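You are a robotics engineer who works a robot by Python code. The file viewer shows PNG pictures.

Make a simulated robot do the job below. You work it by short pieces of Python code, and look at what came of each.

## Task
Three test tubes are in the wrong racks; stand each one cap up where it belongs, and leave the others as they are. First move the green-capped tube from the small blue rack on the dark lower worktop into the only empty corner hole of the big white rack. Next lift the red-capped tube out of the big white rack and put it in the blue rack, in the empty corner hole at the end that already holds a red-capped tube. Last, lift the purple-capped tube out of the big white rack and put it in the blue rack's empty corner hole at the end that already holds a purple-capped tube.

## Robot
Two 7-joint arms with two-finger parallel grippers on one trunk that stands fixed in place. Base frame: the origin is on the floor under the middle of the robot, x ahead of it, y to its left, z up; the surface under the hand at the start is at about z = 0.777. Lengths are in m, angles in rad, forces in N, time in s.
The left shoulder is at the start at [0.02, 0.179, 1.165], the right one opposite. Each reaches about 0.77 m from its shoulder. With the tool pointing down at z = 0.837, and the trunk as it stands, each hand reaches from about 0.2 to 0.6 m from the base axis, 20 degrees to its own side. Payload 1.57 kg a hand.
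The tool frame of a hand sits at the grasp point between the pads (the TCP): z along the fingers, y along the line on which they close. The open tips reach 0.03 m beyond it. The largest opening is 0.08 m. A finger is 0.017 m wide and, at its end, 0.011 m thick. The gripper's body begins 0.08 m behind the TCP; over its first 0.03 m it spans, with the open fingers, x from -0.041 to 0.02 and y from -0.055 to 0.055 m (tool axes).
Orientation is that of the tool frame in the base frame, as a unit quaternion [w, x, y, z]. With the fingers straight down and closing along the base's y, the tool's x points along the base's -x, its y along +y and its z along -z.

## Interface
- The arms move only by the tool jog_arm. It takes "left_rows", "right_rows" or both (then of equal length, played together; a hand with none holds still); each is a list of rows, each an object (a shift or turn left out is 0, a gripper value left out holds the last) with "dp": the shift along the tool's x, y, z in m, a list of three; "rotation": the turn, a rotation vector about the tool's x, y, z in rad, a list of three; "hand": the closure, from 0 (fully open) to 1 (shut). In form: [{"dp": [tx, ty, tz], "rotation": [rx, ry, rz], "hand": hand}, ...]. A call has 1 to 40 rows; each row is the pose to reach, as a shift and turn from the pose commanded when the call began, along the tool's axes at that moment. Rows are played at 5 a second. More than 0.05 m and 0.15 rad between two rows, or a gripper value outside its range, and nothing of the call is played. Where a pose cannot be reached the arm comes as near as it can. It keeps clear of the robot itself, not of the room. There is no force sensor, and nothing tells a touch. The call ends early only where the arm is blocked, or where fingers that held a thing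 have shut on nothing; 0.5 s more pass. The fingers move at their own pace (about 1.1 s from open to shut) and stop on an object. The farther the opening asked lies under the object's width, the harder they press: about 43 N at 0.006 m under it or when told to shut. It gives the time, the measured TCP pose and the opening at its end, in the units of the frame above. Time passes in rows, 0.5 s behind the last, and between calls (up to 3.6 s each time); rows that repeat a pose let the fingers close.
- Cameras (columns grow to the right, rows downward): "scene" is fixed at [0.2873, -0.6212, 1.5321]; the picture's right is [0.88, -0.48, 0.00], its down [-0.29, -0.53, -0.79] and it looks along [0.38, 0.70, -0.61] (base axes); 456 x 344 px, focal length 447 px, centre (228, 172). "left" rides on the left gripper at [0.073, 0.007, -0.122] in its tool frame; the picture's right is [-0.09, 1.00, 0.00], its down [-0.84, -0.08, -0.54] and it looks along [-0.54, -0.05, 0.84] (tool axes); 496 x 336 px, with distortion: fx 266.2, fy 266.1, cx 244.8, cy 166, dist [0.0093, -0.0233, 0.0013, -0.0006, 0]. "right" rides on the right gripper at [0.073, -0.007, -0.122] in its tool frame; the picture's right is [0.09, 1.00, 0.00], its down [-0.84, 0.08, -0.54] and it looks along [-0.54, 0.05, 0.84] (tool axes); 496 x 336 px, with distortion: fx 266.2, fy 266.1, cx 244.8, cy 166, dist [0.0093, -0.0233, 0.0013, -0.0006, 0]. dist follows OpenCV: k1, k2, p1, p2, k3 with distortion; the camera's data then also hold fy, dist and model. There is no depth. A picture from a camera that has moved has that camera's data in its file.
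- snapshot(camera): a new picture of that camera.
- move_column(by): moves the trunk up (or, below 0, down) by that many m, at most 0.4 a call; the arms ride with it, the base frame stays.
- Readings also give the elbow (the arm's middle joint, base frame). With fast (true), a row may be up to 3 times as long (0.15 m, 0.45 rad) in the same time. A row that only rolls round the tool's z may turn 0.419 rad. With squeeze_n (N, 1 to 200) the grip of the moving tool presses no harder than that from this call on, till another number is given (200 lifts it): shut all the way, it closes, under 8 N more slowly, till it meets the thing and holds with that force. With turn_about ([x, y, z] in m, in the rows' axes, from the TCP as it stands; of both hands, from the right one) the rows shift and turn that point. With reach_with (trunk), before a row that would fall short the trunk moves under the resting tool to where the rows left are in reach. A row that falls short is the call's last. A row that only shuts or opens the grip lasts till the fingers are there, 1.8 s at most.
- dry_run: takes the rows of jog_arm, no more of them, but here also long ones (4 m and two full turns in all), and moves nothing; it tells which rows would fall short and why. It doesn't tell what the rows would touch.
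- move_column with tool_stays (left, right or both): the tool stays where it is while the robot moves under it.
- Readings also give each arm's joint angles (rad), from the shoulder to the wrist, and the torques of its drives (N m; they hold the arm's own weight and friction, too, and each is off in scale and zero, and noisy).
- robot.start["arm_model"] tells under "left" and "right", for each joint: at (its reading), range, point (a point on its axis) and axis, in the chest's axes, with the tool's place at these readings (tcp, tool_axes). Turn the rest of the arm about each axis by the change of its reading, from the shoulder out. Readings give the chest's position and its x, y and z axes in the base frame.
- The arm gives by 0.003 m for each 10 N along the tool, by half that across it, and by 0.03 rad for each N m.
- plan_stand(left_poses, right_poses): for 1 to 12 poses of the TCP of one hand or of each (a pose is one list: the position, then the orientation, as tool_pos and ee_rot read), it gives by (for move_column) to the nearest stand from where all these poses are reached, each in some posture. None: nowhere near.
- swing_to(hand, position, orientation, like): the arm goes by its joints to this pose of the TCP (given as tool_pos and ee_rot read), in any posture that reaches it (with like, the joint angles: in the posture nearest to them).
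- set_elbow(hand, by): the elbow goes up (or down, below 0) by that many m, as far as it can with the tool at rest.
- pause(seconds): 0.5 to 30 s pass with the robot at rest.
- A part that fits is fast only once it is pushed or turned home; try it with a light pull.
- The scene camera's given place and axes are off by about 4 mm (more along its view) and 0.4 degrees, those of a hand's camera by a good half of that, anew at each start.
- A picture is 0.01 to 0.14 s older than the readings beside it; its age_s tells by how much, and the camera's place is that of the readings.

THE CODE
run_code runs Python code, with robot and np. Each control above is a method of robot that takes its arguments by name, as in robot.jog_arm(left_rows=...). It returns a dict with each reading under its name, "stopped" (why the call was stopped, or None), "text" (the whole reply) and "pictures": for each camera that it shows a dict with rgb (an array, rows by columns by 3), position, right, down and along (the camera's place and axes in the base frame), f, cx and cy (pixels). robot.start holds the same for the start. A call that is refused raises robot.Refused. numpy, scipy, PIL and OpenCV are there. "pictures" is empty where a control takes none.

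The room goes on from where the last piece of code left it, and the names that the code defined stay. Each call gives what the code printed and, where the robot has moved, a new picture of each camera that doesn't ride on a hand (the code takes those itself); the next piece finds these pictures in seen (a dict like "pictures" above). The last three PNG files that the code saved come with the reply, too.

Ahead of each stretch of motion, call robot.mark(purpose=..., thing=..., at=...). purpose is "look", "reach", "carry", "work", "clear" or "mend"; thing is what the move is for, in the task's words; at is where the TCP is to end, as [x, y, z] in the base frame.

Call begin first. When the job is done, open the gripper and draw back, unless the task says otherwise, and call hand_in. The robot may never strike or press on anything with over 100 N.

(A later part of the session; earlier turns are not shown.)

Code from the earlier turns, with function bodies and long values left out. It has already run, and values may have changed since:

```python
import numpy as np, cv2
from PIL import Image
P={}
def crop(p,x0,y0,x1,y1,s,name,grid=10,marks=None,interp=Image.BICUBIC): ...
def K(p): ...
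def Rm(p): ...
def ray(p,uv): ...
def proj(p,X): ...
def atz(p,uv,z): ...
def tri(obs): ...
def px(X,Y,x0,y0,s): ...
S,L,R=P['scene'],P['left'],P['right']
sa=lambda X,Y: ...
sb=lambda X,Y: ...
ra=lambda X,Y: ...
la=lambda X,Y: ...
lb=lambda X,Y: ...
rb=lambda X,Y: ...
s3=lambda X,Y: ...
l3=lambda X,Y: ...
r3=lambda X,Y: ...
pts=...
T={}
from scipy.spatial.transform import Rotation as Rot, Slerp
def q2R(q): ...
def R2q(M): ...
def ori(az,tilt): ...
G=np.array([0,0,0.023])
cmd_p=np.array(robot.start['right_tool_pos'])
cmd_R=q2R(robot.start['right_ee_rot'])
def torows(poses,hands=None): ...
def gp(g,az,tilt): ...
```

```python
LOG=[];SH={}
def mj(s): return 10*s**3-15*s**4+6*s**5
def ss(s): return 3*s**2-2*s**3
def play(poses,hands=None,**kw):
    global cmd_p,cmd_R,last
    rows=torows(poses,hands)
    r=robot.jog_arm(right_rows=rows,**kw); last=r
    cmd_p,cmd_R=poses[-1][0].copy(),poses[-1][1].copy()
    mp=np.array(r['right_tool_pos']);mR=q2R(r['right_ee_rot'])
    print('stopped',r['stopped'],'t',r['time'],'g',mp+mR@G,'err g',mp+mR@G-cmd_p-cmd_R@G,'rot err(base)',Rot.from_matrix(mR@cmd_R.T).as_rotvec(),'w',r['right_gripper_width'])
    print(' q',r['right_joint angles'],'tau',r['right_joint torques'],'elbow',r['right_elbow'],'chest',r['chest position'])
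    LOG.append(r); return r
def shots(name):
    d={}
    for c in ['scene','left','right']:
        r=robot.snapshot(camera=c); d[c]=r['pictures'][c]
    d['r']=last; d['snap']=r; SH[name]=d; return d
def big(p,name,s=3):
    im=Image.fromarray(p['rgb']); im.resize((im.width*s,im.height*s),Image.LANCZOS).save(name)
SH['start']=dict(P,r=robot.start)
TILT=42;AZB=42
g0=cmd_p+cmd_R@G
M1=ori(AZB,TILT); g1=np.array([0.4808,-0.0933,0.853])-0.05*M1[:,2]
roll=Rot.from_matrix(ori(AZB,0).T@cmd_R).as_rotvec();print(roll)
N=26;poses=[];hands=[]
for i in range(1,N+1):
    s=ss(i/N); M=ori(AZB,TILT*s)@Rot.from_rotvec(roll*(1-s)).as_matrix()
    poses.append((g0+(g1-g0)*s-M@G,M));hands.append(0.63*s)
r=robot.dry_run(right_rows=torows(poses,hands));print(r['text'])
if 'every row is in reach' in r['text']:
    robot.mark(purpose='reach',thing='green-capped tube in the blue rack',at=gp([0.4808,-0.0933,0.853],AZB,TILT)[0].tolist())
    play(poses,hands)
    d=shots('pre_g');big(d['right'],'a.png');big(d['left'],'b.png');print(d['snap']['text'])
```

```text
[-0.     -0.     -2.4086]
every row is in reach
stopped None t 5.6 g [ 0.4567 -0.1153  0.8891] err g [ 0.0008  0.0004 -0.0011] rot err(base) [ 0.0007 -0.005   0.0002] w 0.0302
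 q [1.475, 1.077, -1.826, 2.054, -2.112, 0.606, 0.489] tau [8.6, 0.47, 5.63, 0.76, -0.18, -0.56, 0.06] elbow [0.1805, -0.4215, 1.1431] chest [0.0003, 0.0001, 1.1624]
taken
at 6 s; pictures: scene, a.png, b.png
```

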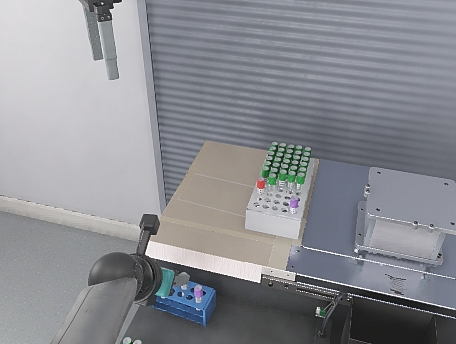

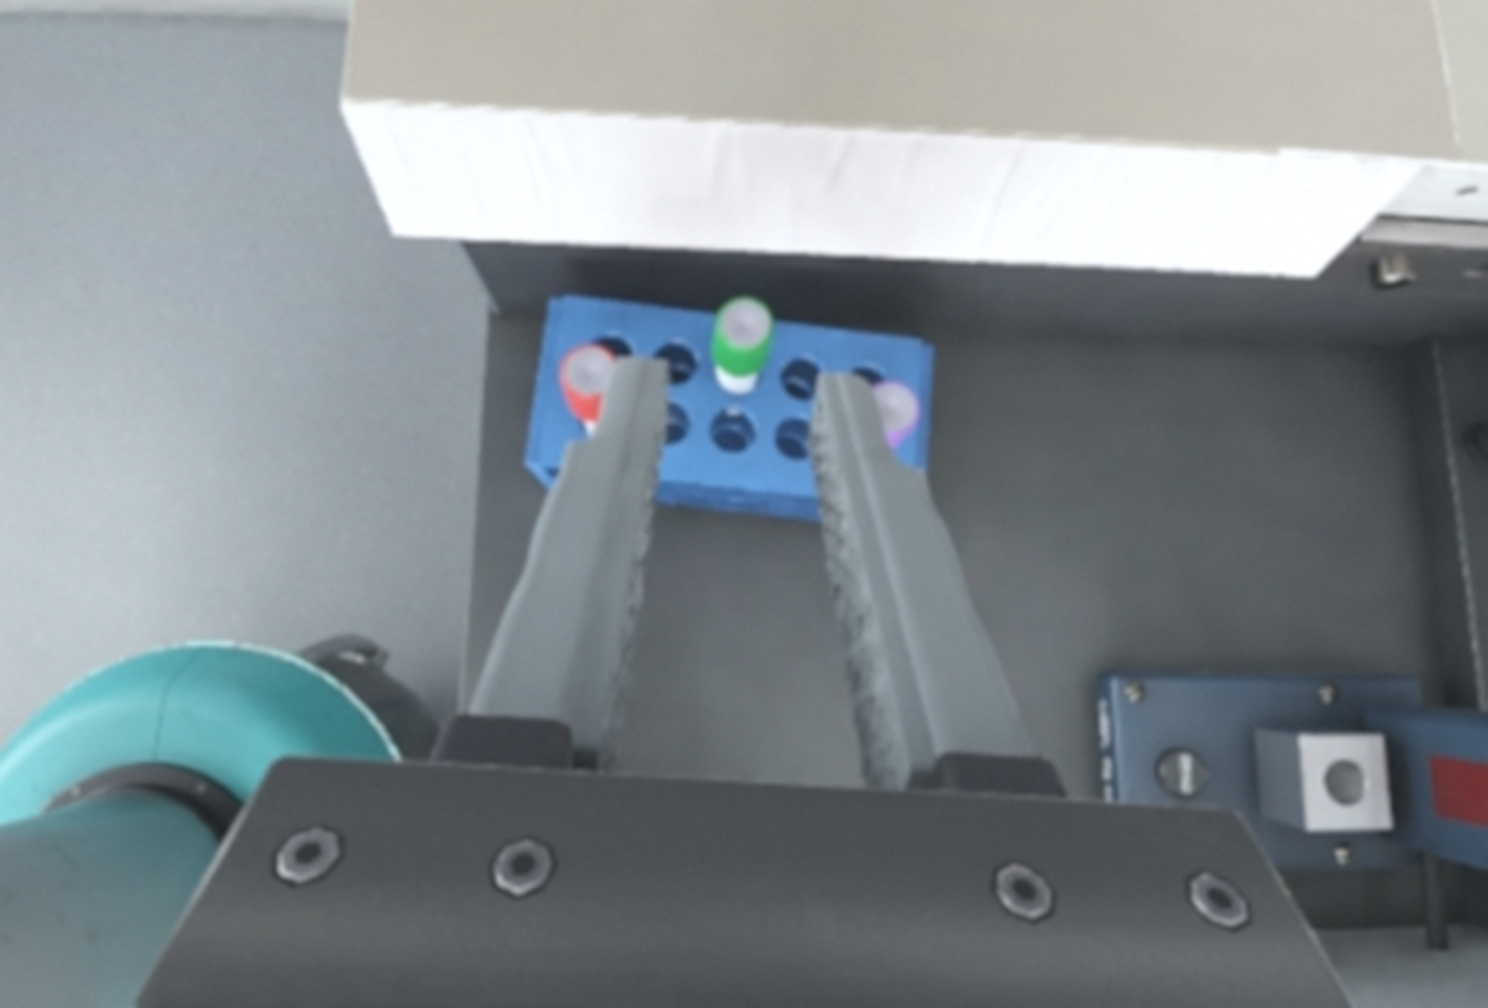

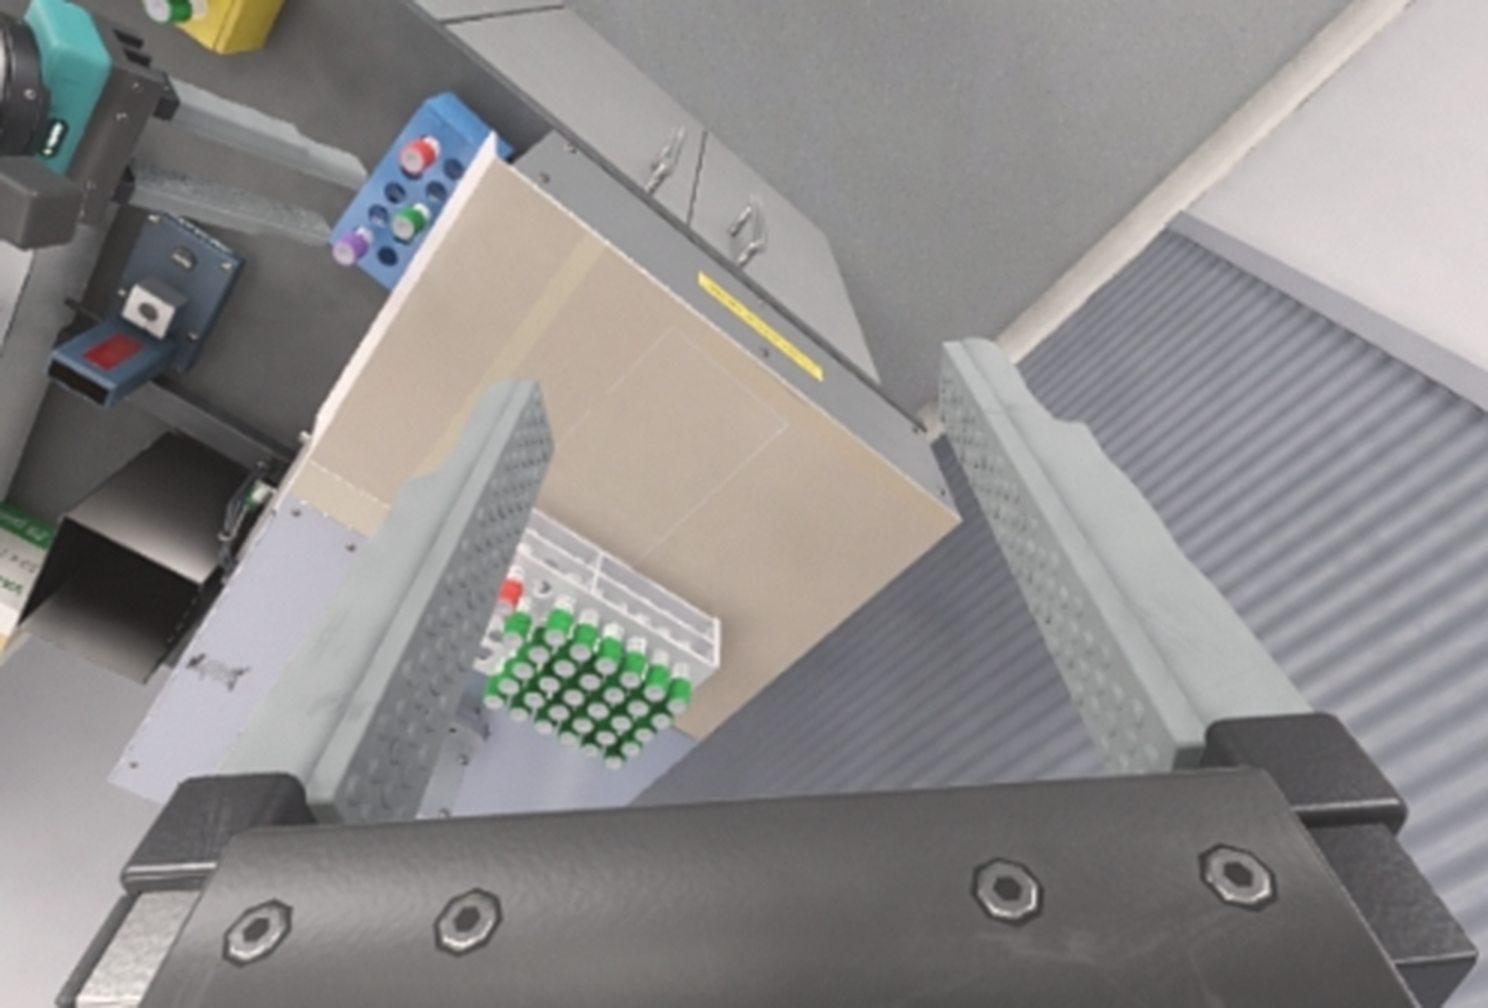

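```python
d=SH['pre_g']
for n in SH:
    r=SH[n]['r']
    for c in ['right','left']:
        p=SH[n][c];M=q2R(r[c+'_ee_rot']);print(n,c,r[c+'_tool_pos'],r[c+'_ee_rot'],p['position'],M.T@(p['position']-r[c+'_tool_pos']));print(Rm(p)@M)
print(last['pictures'].keys())
def fingerpts(r,side='right'):
    M=q2R(r[side+'_ee_rot']);p=np.array(r[side+'_tool_pos']);w=r[side+'_gripper_width']/2
    return [p+M@np.array([x,sg*w,0.03]) for x in (0.0085,-0.0085) for sg in(-1,1)]
crop(d['right'],170,85,320,180,10,'a.png',marks=proj(d['right'],fingerpts(d['r'])+[T['b_green'],T['h_n3'],T['b_red'],T['b_purple']]))
crop(d['left'],70,20,180,110,12,'b.png',marks=proj(d['left'],fingerpts(d['r'])))
crop(P['right'],140,100,340,180,7,'c.png',grid=20,marks=proj(P['right'],fingerpts(robot.start)))
```

```text
start right [0.4568, -0.2287, 1.1948] [0.0, 0.0, 1.0, 0.0] [ 0.3851 -0.2354  1.3157] [ 0.0717 -0.0067 -0.1209]
[[ 0.0917  0.9957 -0.0005]
 [-0.8376  0.0769 -0.5407]
 [-0.5385  0.05    0.8412]]
start left [0.4482, 0.1135, 1.2344] [0.0, -0.001, 1.0, 0.0] [0.3761 0.1195 1.3547] [ 0.0721  0.0061 -0.1203]
[[-0.0927  0.9957  0.0001]
 [-0.8373 -0.0779 -0.5412]
 [-0.5388 -0.0503  0.8409]]
pre_g right [0.4452, -0.1256, 0.9061] [-0.128, 0.871, 0.335, 0.337] [ 0.4207 -0.1393  1.044 ] [ 0.0725 -0.0058 -0.1205]
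[[ 0.0933  0.9957  0.0003]
 [-0.8364  0.0785 -0.5425]
 [-0.5402  0.0504  0.84  ]]
pre_g left [0.4482, 0.1135, 1.2343] [0.0, -0.001, 1.0, 0.0] [0.3762 0.1195 1.3547] [ 0.072   0.0061 -0.1204]
[[-0.0927  0.9956  0.0001]
 [-0.8373 -0.078  -0.5411]
 [-0.5388 -0.0503  0.8409]]
dict_keys([])
at 6 s; pictures: a.png, b.png, c.png
```

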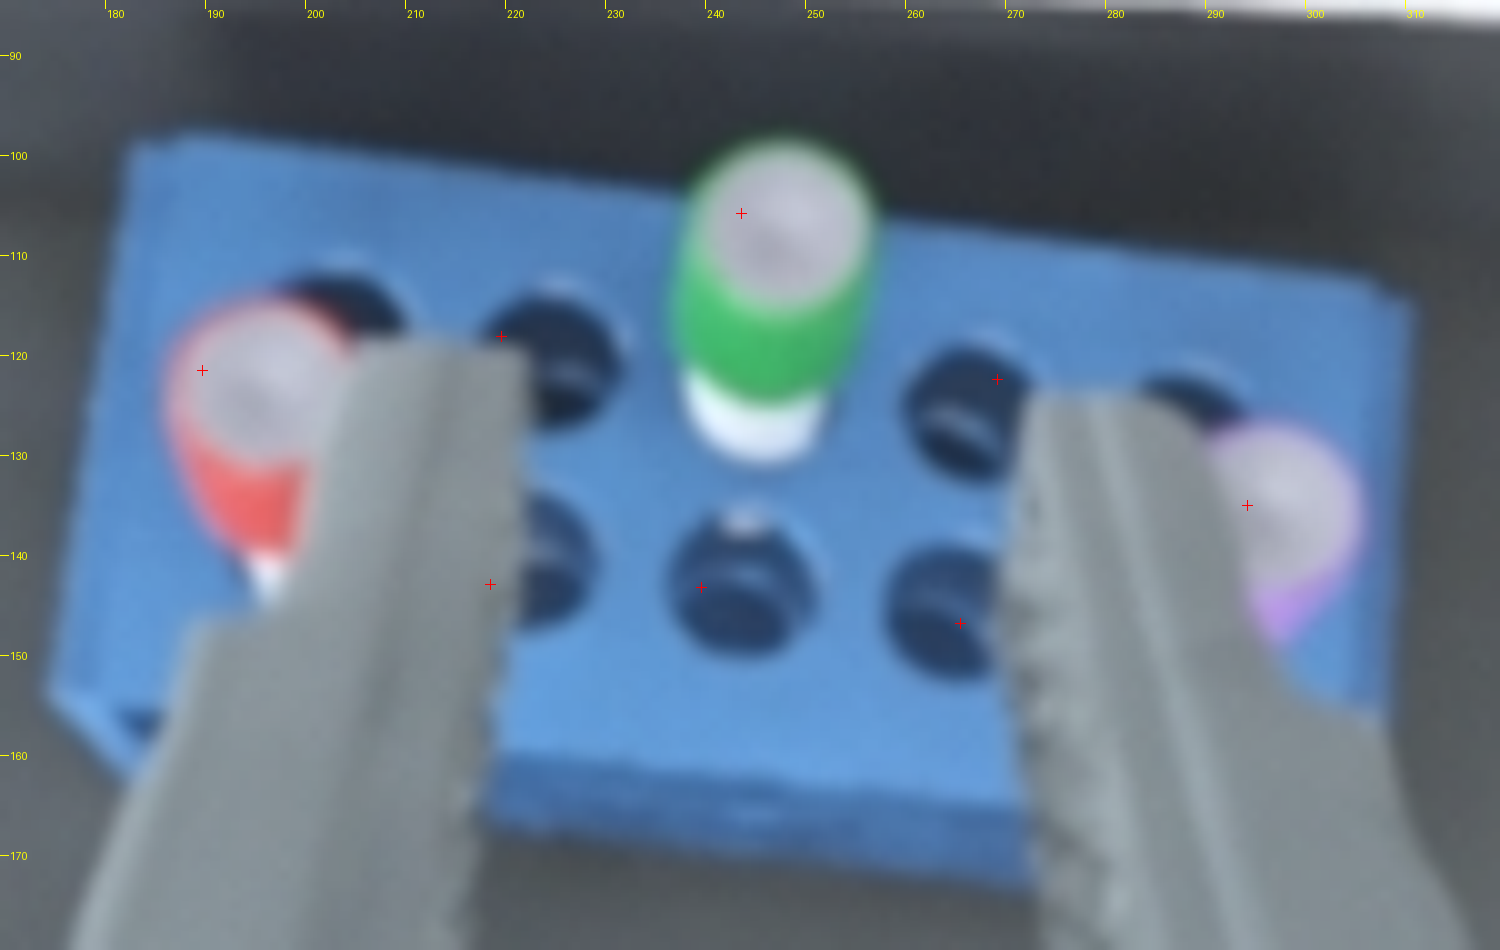

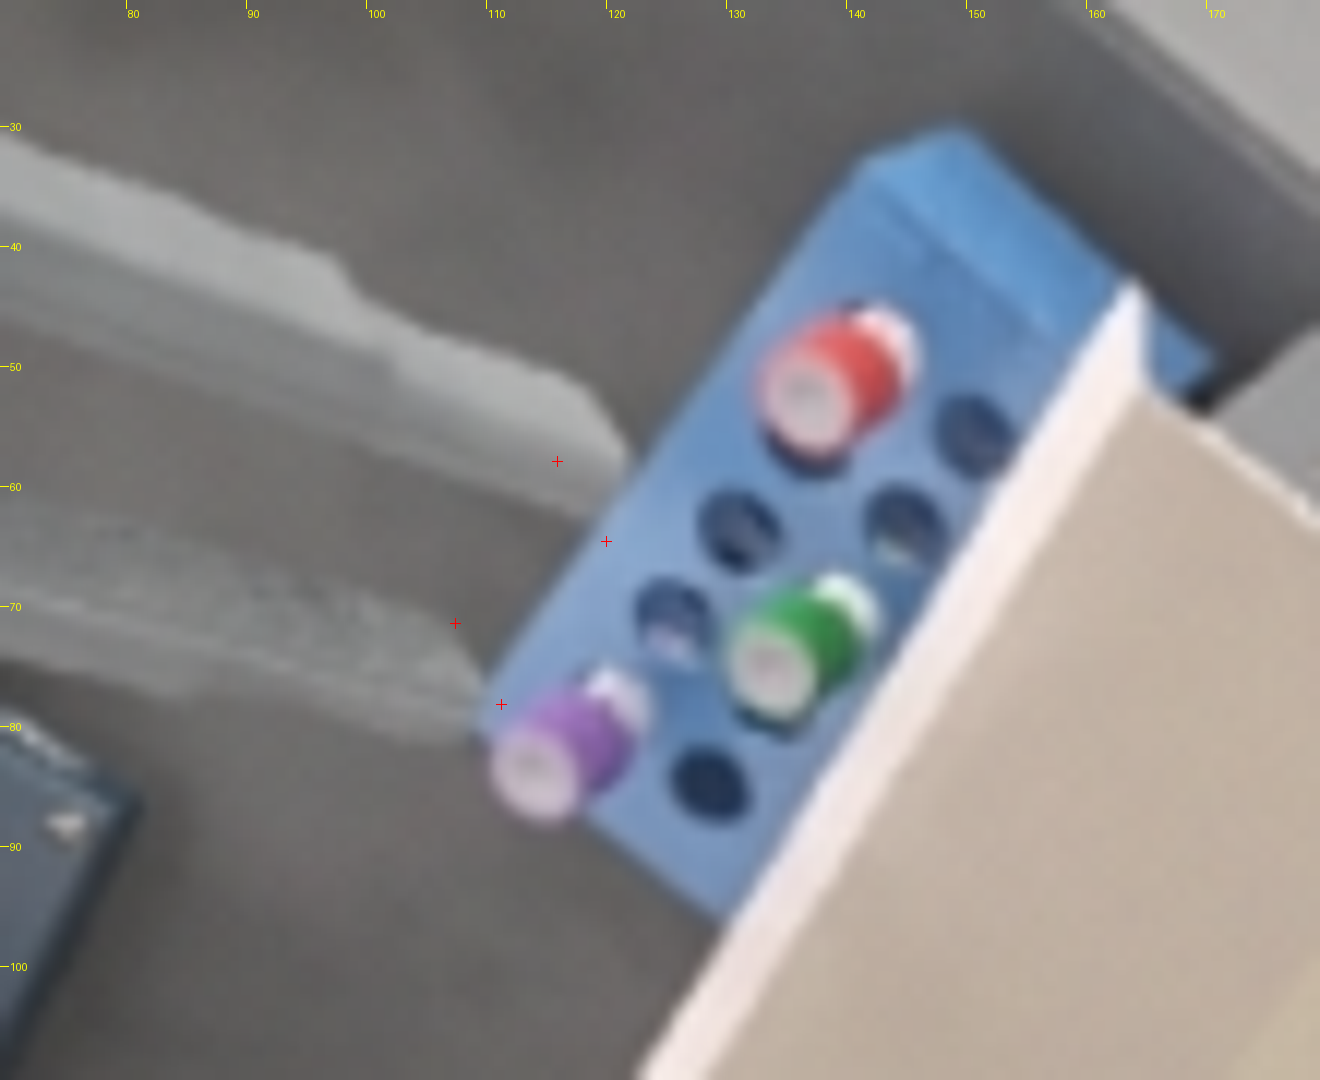

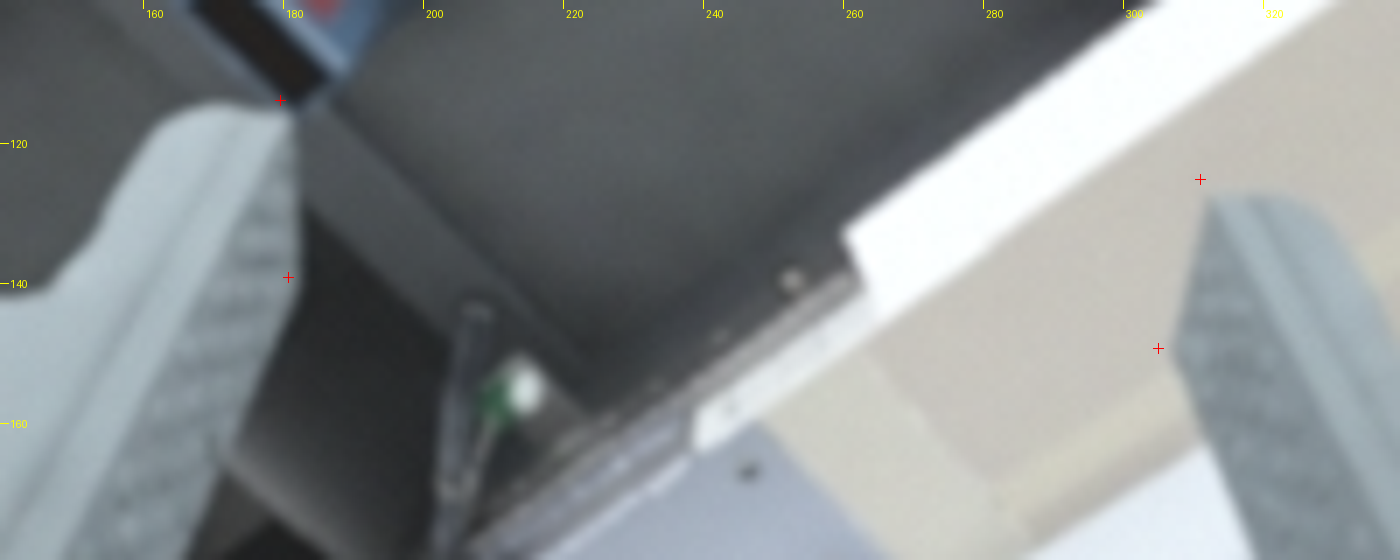

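```python
crop(d['right'],355,205,496,300,10,'a.png')
crop(P['right'],155,35,245,125,11,'b.png')
crop(P['left'],10,60,95,145,12,'c.png')
```

```text
at 6 s; pictures: a.png, b.png, c.png
```

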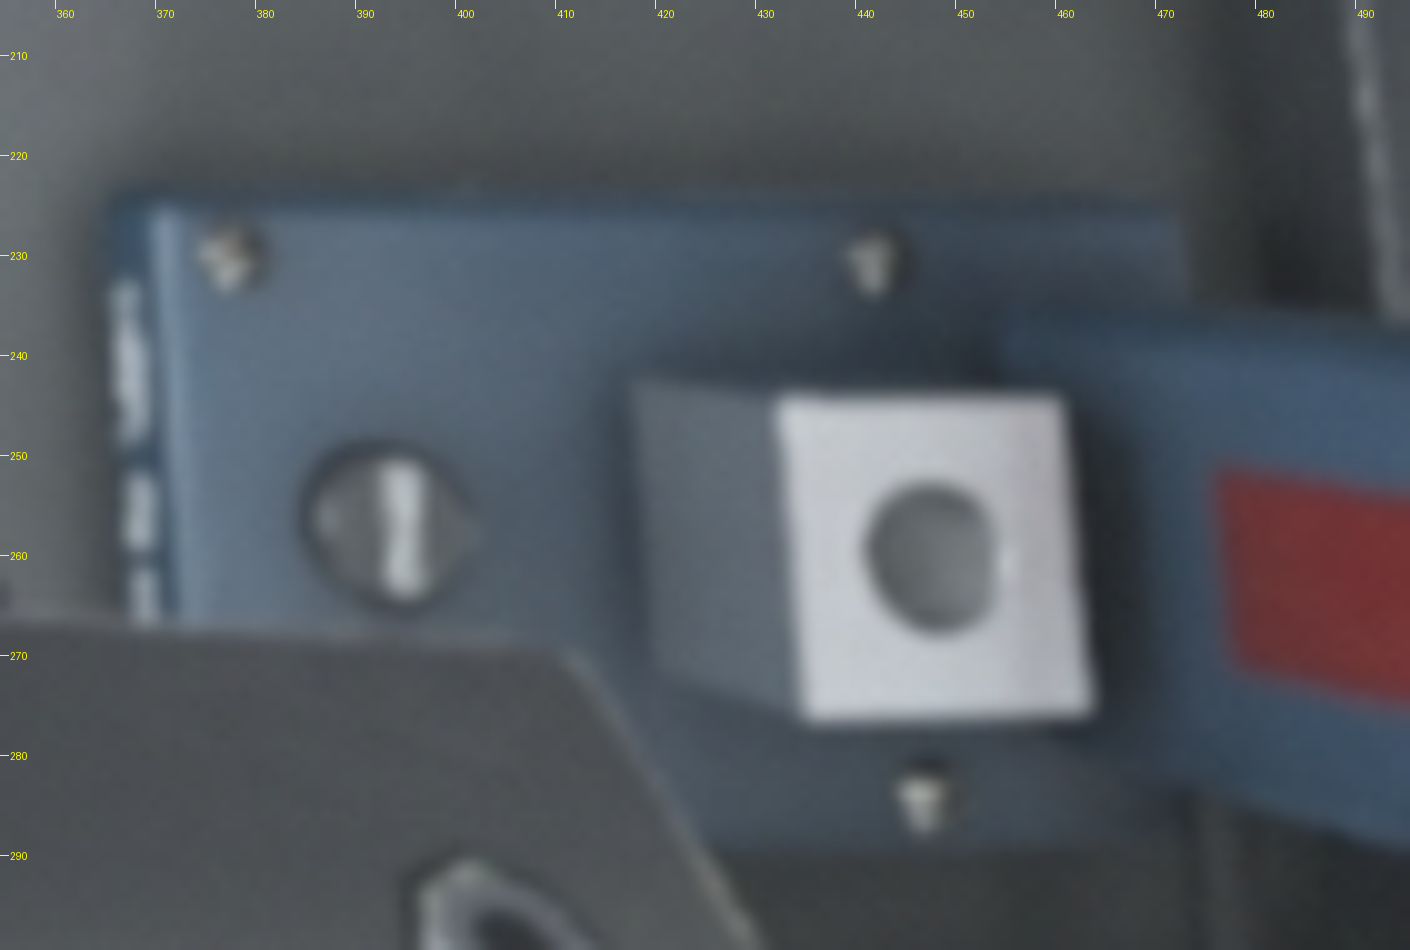

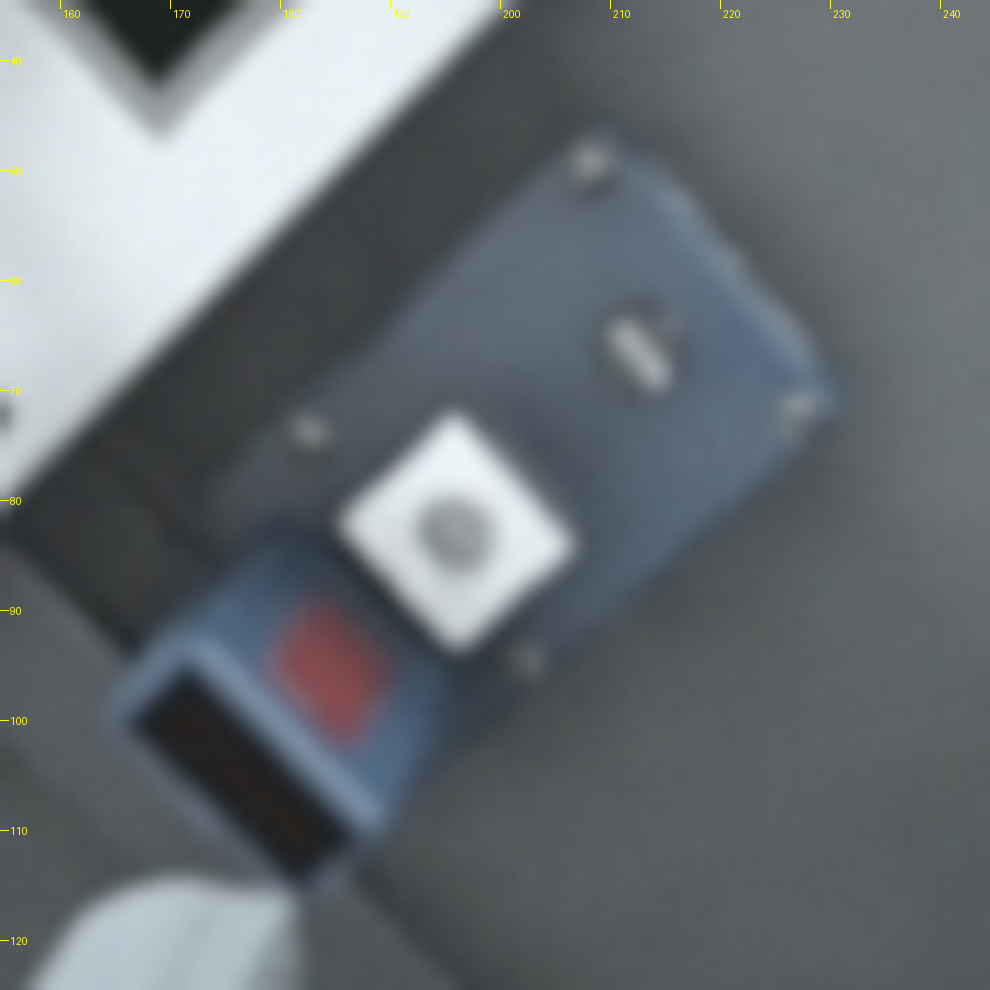

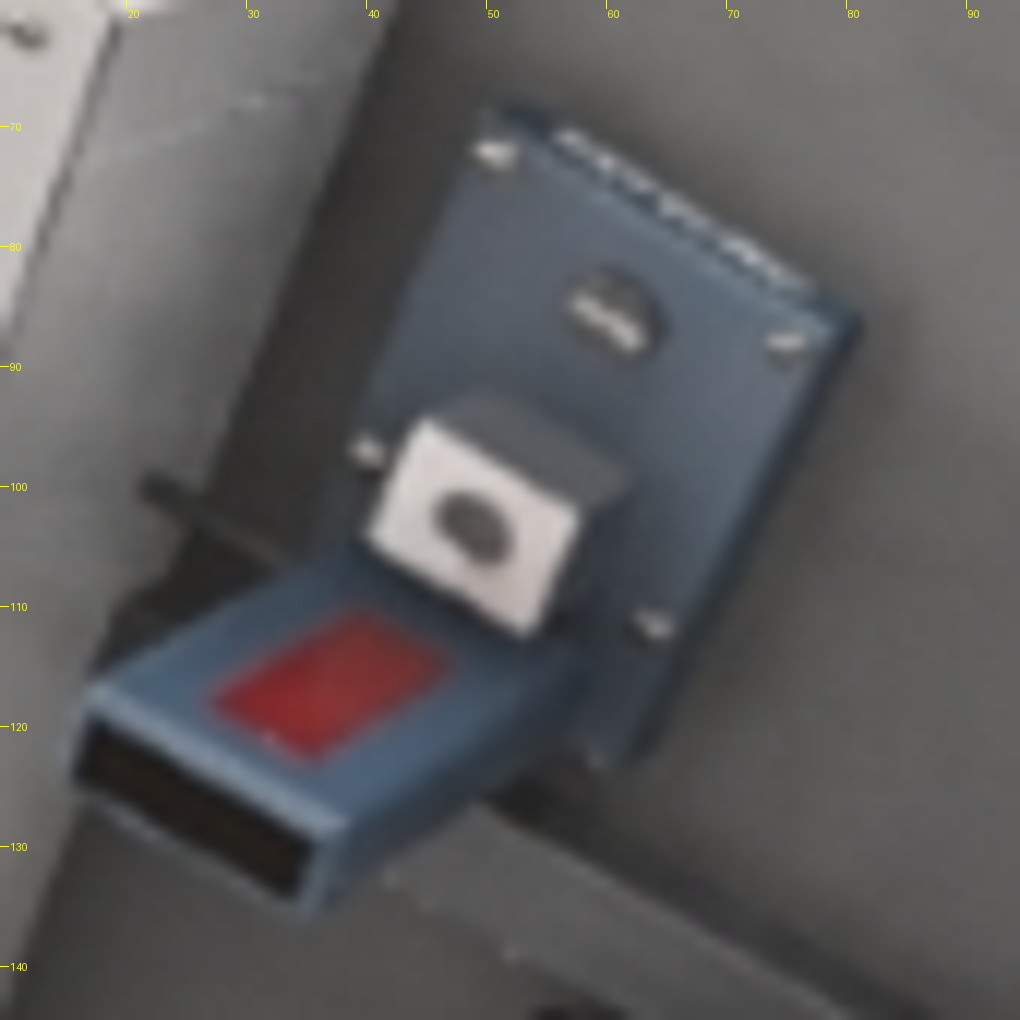

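```python
crop(d['right'],100,15,200,115,10,'a.png')
crop(d['right'],400,30,496,120,10,'b.png')
crop(P['right'],340,30,410,100,12,'c.png')
```

```text
at 6 s; pictures: a.png, b.png, c.png
```

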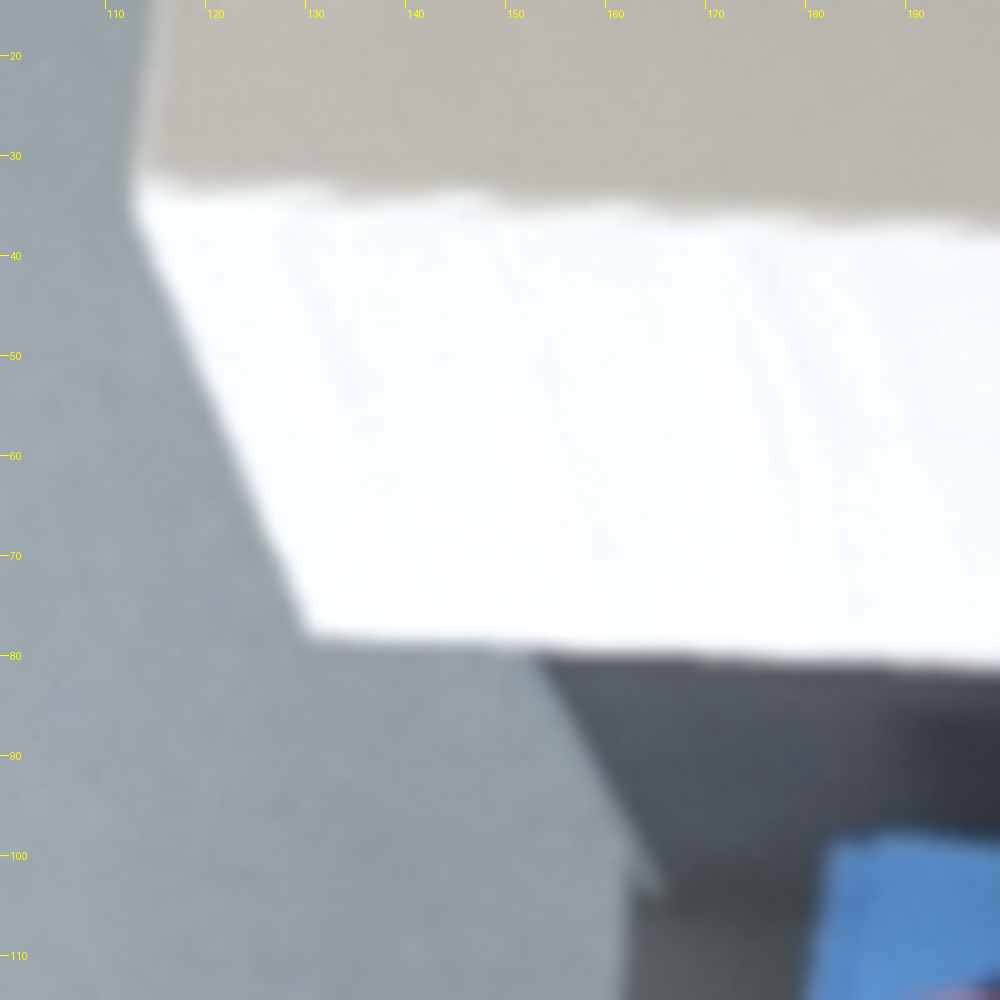

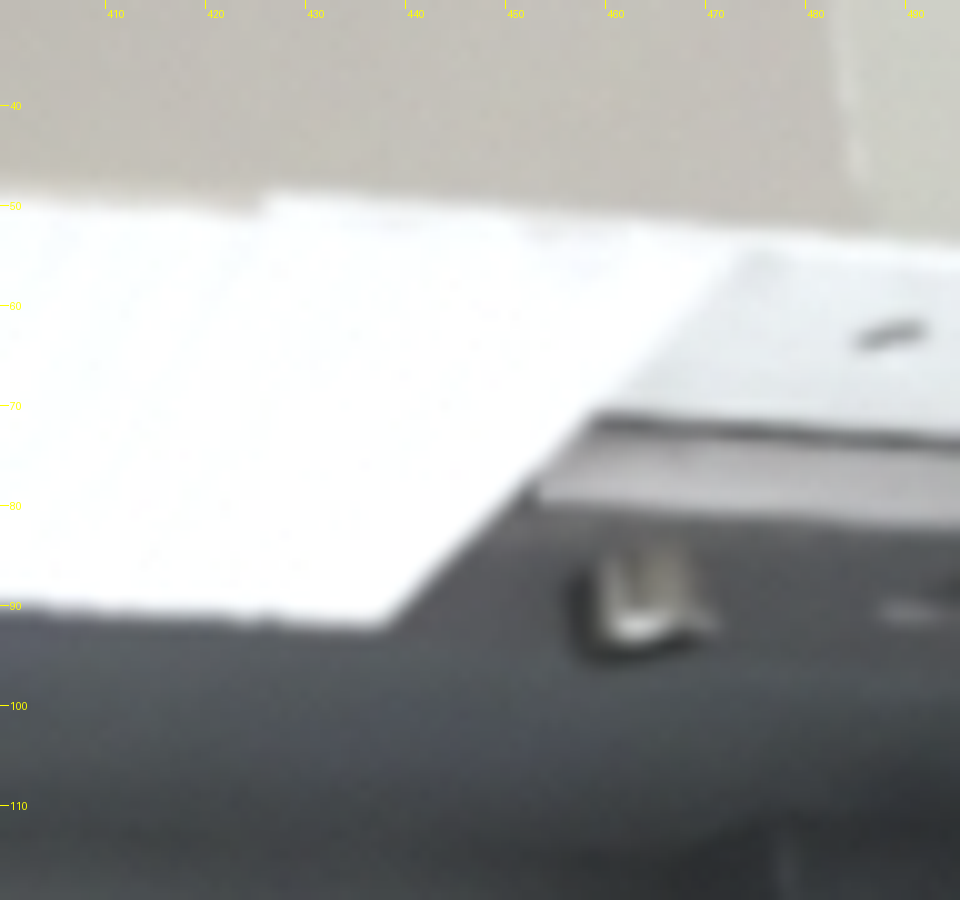

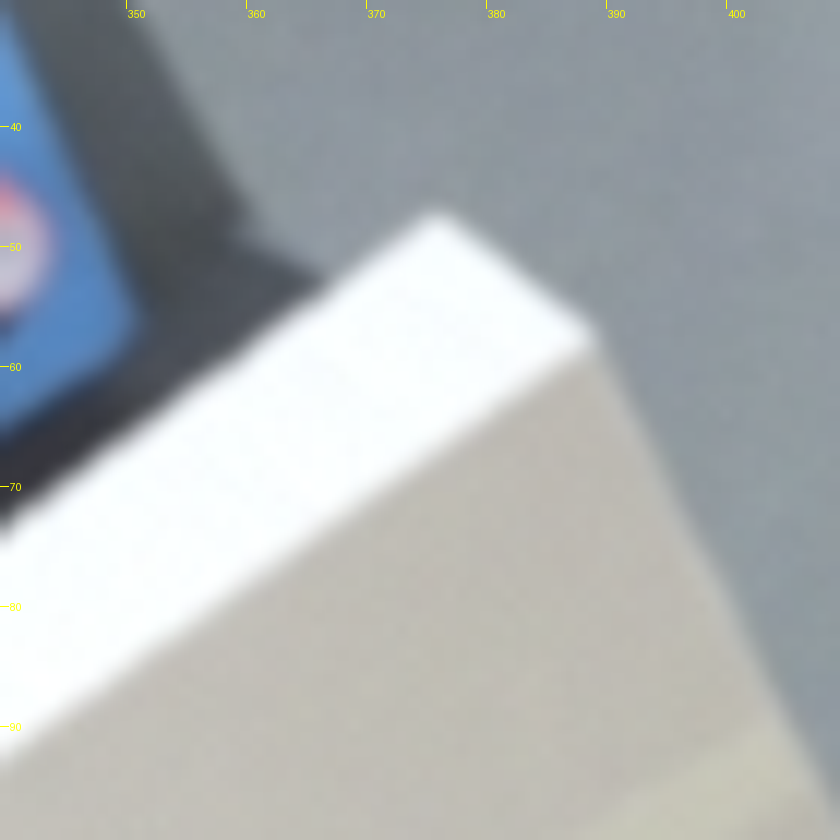

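```python
from scipy.optimize import least_squares
OBS=[]  # (view, key, uv, sigma)
def add(view,key,uv,sig=0.25): OBS.append((view,key,np.array(uv,float),sig))
vn={id(S):'S',id(L):'L',id(R):'start'}
ren={'h_n2':('B',1,0),'h_n3':('B',2,0),'h_n4':('B',3,0),'h_f2':('B',1,1),'h_f4':('B',3,1),'h_f5':('B',4,1),'h_f1':('B',0,1),'w_h(1,0)':('W',1,0),'w_h(2,0)':('W',2,0),'w_h(3,0)':('W',3,0),'w_h(3,1)':('W',3,1)}
for k,o in pts.items():
    for p,uv in o:
        sig=0.6 if ('board' in k or 'corner' in k or k in('w_red','w_purple')) else 0.25
        add(vn[id(p)],ren.get(k,k),uv,sig)
for k,(X,Y) in {(0,0):(215,698),(1,1):(327,654),(2,1):(416,671),(2,2):(435,610),(3,2):(526,627)}.items(): add('S',('W',)+k,sb(X,Y)[1],0.35)
for k,(X,Y) in {(1,1):(582,448),(2,1):(497,497),(2,2):(552,561),(3,2):(473,609),(4,2):(387,656),(3,3):(521,667),(2,3):(610,621)}.items(): add('start',('W',)+k,rb(X,Y)[1],0.4)
add('L',('W',0,3),lb(308,362)[1],0.5)
f=lambda X,Y:px(X,Y,170,85,10)
for k,(X,Y,s) in {'b_green':(786,227,.25),'b_red':(268,384,.35),'b_purple':(1276,510,.35),('B',1,1):(550,363,.3),('B',3,1):(972,415,.3),('B',2,0):(742,586,.25),('B',3,0):(957,612,.35),('B',1,0):(526,561,.5),('B',0,1):(337,339,.6),('B',4,1):(1181,441,.6)}.items(): add('pre_g',k,f(X,Y),s)
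add('pre_g',('F',1,-1),f(530,346),0.4);add('pre_g',('F',1,1),f(1030,392),0.4);add('pre_g',('F',-1,1),f(992,630),1)
f=lambda X,Y:px(X,Y,140,100,7)
add('start',('F',1,-1),f(294,112),0.5);add('start',('F',1,1),f(1210,197),0.5);add('start',('F',-1,-1),f(302,282),0.8);add('start',('F',-1,1),f(1172,352),0.8)
f=lambda X,Y:px(X,Y,160,100,8)
add('S',('FX','start',1,1),f(135,640),0.7);add('S',('FX','start',-1,1),f(224,614),0.7)
f=lambda X,Y:px(X,Y,70,20,12)
add('L',('FX','pre_g',1,-1),f(592,523),0.7);add('L',('FX','pre_g',1,1),f(486,685),0.7);add('L',('FX','pre_g',-1,1),f(440,612),0.7)
a=lambda X,Y:px(X,Y,355,205,10);b=lambda X,Y:px(X,Y,155,35,11);c=lambda X,Y:px(X,Y,10,60,12)
for k,(u,v,w,s) in {'sq_c':((933,557),(456,533),(473,529),.25),'sq1':((776,398),(579,545),(581,514),.45),'sq2':((1062,396),(458,657),(528,641),.45),'sq3':((1096,716),(334,523),(364,537),.45),'sq4':((804,722),(455,407),(424,414),.45),'btn':((403,528),(638,353),(606,322),.4)}.items():
    add('pre_g',k,a(*u),s);add('start',k,b(*v),s);add('L',k,c(*w),s)
add('pre_g','board corner bot',px(310,635,100,15,10),.4);add('pre_g','board corner top',px(133,195,100,15,10),1);add('pre_g','board edge2 bot',px(385,628,400,30,10),.4);add('pre_g','board edge2 top',px(750,250,400,30,10),1.5)

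def fproj(p,pos,Rc,X):
    c=Rc@(X-pos);x,y=c[0]/c[2],c[1]/c[2]
    if 'dist' in p:
        k1,k2,p1,p2,_=p['dist'];r2=x*x+y*y;k=1+k1*r2+k2*r2*r2
        x,y=x*k+2*p1*x*y+p2*(r2+2*x*x),y*k+p1*(r2+2*y*y)+2*p2*x*y
    return np.array([p['f']*x+p['cx'],p.get('fy',p['f'])*y+p['cy']])
def orth(M): u,_,v=np.linalg.svd(M);return u@v
rv=lambda v:Rot.from_rotvec(v).as_matrix()
MC0=orth(np.array([[0.0925,0.9957,0],[-0.8372,0.0778,-0.5413],[-0.539,0.0502,0.8408]]));PC0=np.array([0.0721,-0.0063,-0.1207])
def gridpt(g,i,j):
    a=g[3];return np.array([g[0],g[1],g[2]])+g[4]*(i*np.array([np.sin(a),-np.cos(a),0])+j*np.array([np.cos(a),np.sin(a),0]))
def pic(v): return S if v=='S' else L if v=='L' else SH[v]['right']
V={'cS':np.zeros(6),'cL':np.zeros(6),'cR':np.zeros(6),'mount':np.zeros(6),'B':np.array([0.442,-0.077,0.824,0.7,0.0185]),'W':np.array([0.648,-0.075,0.952,0.785,0.0185])}
def cams(V,views):
    C={};TL={}
    for v in views:
        p=pic(v);Rc=orth(Rm(p));pos=np.array(p['position'],float)
        if v not in('S','L'):
            n=V['n',v];pos=pos+n[:3];Rc=rv(n[3:])@Rc
            Mt=Rc.T@MC0@rv(V['mount'][3:]);TL[v]=(pos-Mt@(PC0+V['mount'][:3]),Mt);c=V['cR']
        else: c=V['c'+v]
        C[v]=(pos+Rc.T@c[:3],rv(c[3:])@Rc)
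    return C,TL
def solve(verbose=True):
    global V,C,TL,COV
    views=sorted({o[0] for o in OBS}|set(SH))
    for v in views:
        if v not in('S','L'): V.setdefault(('n',v),np.zeros(6))
    for k in {o[1] for o in OBS if isinstance(o[1],str)}:
        if ('p',k) not in V: V['p',k]=tri([(pic(o[0]),o[2]) for o in OBS if o[1]==k])[0]
    keys=list(V);ix=np.cumsum([0]+[len(V[k]) for k in keys])
    un=lambda x:{k:x[ix[i]:ix[i+1]] for i,k in enumerate(keys)}
    def res(x):
        W=un(x);C,TL=cams(W,views);out=[]
        for v,k,uv,s in OBS:
            if isinstance(k,str): X=W['p',k]
            elif k[0]=='F': X=TL[v][0]+TL[v][1]@np.array([k[1]*0.0083,k[2]*SH[v]['r']['right_gripper_width']/2,0.03])
            elif k[0]=='FX': X=TL[k[1]][0]+TL[k[1]][1]@np.array([k[2]*0.0083,k[3]*SH[k[1]]['r']['right_gripper_width']/2,0.03])
            else: X=gridpt(W[k[0]],k[1],k[2])
            out.append((fproj(pic(v),*C[v],X)-uv)/s)
        out+=[W['cS']/np.r_[.003,.003,.005,[.006]*3],W['cL']/np.r_[.002,.002,.003,[.004]*3],W['cR']/np.r_[.002,.002,.003,[.004]*3],W['mount']/np.r_[[.001]*3,[.002]*3]]
        for v in TL:
            r=SH[v]['r'];out+=[W['n',v]/np.r_[[.0003]*3,[.001]*3],(TL[v][0]-r['right_tool_pos'])/.0004,Rot.from_matrix(TL[v][1].T@q2R(r['right_ee_rot'])).as_rotvec()/.0015]
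        return np.concatenate(out)
    s=least_squares(res,np.concatenate([V[k] for k in keys]),x_scale=1e-3,loss='soft_l1',f_scale=2)
    V=un(s.x);C,TL=cams(V,views);SD=un(np.sqrt(np.diag(np.linalg.pinv(s.jac.T@s.jac))))
    print('rms',np.sqrt(np.mean(s.fun**2)))
    for k in keys:
        if verbose or isinstance(k,str): print(k,V[k],'+-',SD[k])
    for i,o in enumerate(OBS):
        if np.abs(s.fun[2*i:2*i+2]).max()>2.5: print('  out',o[:2],s.fun[2*i:2*i+2]*o[3])
def cal(v):
    p=dict(pic(v));p['position']=C[v][0];p['right'],p['down'],p['along']=C[v][1];return p
solve()
A,B_=V['p','board corner bot'],V['p','board edge2 bot'];e=(B_-A)[:2];nb=np.array([-e[1],e[0]])/np.linalg.norm(e);print('normal az',np.degrees(np.arctan2(nb[1],nb[0])))
for i in (0,2,4): print(i,gridpt(V['B'],i,1),'to strip',nb@(A-gridpt(V['B'],i,1))[:2])
print('green cap to strip',nb@(A-V['p','b_green'])[:2]);print(TL['pre_g'][0]+TL['pre_g'][1]@G)
```

```text
rms 0.6208571383590711
cS [-0.0011  0.0028 -0.0054 -0.0001 -0.0071  0.0056] +- [0.0018 0.0017 0.0015 0.0021 0.0023 0.0023]
cL [ 0.      0.0005  0.0018  0.0011 -0.0031  0.0005] +- [0.0013 0.0013 0.001  0.0024 0.002  0.0024]
cR [-0.0017 -0.0007 -0.0009  0.0021 -0.0029  0.001 ] +- [0.0005 0.0005 0.0007 0.0016 0.0017 0.0021]
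mount [ 0.0001 -0.0001  0.0001 -0.      0.0003  0.0001] +- [0.0003 0.0003 0.0003 0.0011 0.0011 0.0011]
B [ 0.4449 -0.0777  0.8163  0.7     0.0191] +- [0.0004 0.0004 0.0009 0.0046 0.0001]
W [ 0.6538 -0.0758  0.9467  0.7966  0.0188] +- [0.0009 0.0007 0.0011 0.0071 0.0001]
('n', 'pre_g') [-0.0002  0.0001  0.     -0.0001  0.0002 -0.0005] +- [0.0003 0.0003 0.0003 0.0009 0.0009 0.0008]
('n', 'start') [-0.0001  0.0002 -0.0001  0.0002 -0.0004  0.0005] +- [0.0003 0.0003 0.0003 0.0009 0.0009 0.0008]
('p', 'b_green') [ 0.4841 -0.0934  0.852 ] +- [0.0004 0.0004 0.001 ]
('p', 'sq3') [ 0.5358 -0.3364  0.8002] +- [0.0009 0.0012 0.0018]
('p', 'sq4') [ 0.5149 -0.3156  0.8   ] +- [0.0008 0.0012 0.0019]
('p', 'w_corner_r top') [ 0.7039 -0.1547  0.947 ] +- [0.0026 0.0017 0.0032]
('p', 'b_red') [ 0.4468 -0.0761  0.8526] +- [0.0004 0.0004 0.001 ]
('p', 'blue corner bot') [ 0.419  -0.0719  0.7643] +- [0.0008 0.0009 0.002 ]
('p', 'board corner top') [ 0.4427 -0.0144  0.8949] +- [0.0006 0.0008 0.0013]
('p', 'sq1') [ 0.5347 -0.294   0.8017] +- [0.0009 0.0011 0.0019]
('p', 'w_corner_r bot') [ 0.7047 -0.1541  0.8956] +- [0.0025 0.0018 0.0034]
('p', 'w_g(0,4)') [ 0.7076 -0.022   0.9821] +- [0.001  0.0008 0.0011]
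('p', 'board far') [0.7025 0.2488 0.8935] +- [0.0022 0.0021 0.0026]
('p', 'w_g(2,4)') [ 0.7333 -0.0481  0.9825] +- [0.0011 0.0008 0.0011]
('p', 'sq_c') [ 0.5355 -0.3155  0.8   ] +- [0.0007 0.0008 0.0014]
('p', 'board edge2 top') [ 0.6056 -0.1787  0.8962] +- [0.0014 0.0008 0.0015]
('p', 'b_purple') [ 0.4959 -0.1349  0.8521] +- [0.0005 0.0004 0.001 ]
('p', 'w_g(4,9)') [ 0.8277 -0.0053  0.9817] +- [0.0015 0.001  0.0014]
('p', 'w_g(4,4)') [ 0.7599 -0.074   0.9825] +- [0.0011 0.0008 0.0011]
('p', 'w_g(1,3)') [ 0.7075 -0.0487  0.9826] +- [0.001  0.0007 0.001 ]
('p', 'sq2') [ 0.5567 -0.3156  0.7999] +- [0.001  0.0012 0.0019]
('p', 'btn') [ 0.506  -0.2863  0.7836] +- [0.0008 0.001  0.0019]
('p', 'board corner bot') [ 0.4341 -0.0219  0.8603] +- [0.0005 0.0008 0.0014]
('p', 'blue corner top') [ 0.4197 -0.0715  0.8155] +- [0.0007 0.0008 0.0018]
('p', 'w_g(0,9)') [0.7753 0.0457 0.9823] +- [0.0014 0.001  0.0014]
('p', 'w_g(3,4)') [ 0.7469 -0.0605  0.9824] +- [0.0011 0.0008 0.0011]
('p', 'w_red') [ 0.6811 -0.0474  0.9826] +- [0.0014 0.0011 0.0016]
('p', 'w_purple') [ 0.7057 -0.1271  0.983 ] +- [0.0025 0.0018 0.0028]
('p', 'board edge2 bot') [ 0.599  -0.1865  0.8614] +- [0.0012 0.0005 0.0013]
  out ('pre_g', ('B', 2, 0)) [-0.0606  0.6474]
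normal az 45.050398199753104
0 [ 0.4595 -0.0654  0.8163] to strip 0.012852562787571698
2 [ 0.4841 -0.0946  0.8163] to strip 0.01614325332130357
4 [ 0.5087 -0.1238  0.8163] to strip 0.019433943855035475
green cap to strip 0.01529998011371457
[ 0.457  -0.1156  0.8891]
at 6 s; pictures: none, as the robot has not moved
```

```python
def gnow(): return cmd_p+cmd_R@G
def line(g1,N,M1=None,ease=ss):
    g0=gnow();M0=cmd_R;M1=M0 if M1 is None else M1;w=Rot.from_matrix(M1@M0.T).as_rotvec();out=[]
    for i in range(1,N+1):
        s=ease(i/N);M=rv(w*s)@M0;out.append((g0+(np.array(g1)-g0)*s-M@G,M))
    return out
off=TL['pre_g'][0]+TL['pre_g'][1]@G-gnow();print(off)
play(line(np.array([0.4844,-0.0939,0.8455])-off,8))
def newview(name):
    global C,TL
    d=shots(name);V['n',name]=np.zeros(6);C,TL=cams(V,['S','L']+list(SH));print('g by camera',TL[name][0]+TL[name][1]@G,'off',TL[name][0]+TL[name][1]@G-gnow(),'rot',Rot.from_matrix(TL[name][1]@cmd_R.T).as_rotvec());return d
d=newview('at_g');p=cal('at_g')
crop(p,160,85,330,190,8,'a.png',marks=proj(p,[V['p','b_green'],V['p','b_red'],V['p','b_purple']]+[gridpt(V['B'],i,j) for i in range(5) for j in range(2)]))
crop(d['left'],90,20,190,110,12,'b.png')
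```

```text
[ 0.001   0.0001 -0.001 ]
stopped None t 7.6 g [ 0.4853 -0.0928  0.8454] err g [ 0.0019  0.0012 -0.0012] rot err(base) [-0.0003 -0.0054 -0.0022] w 0.0302
 q [1.379, 0.916, -1.838, 1.869, -2.206, 0.525, 0.546] tau [9.51, 1.23, 5.47, 0.97, -0.16, -0.46, 0.04] elbow [0.2132, -0.3956, 1.1206] chest [-0.0006, -0.0003, 1.1634]
g by camera [ 0.4842 -0.0927  0.8452] off [ 0.0008  0.0013 -0.0013] rot [ 0.0003 -0.0045 -0.0013]
at 8 s; pictures: scene, a.png, b.png
```

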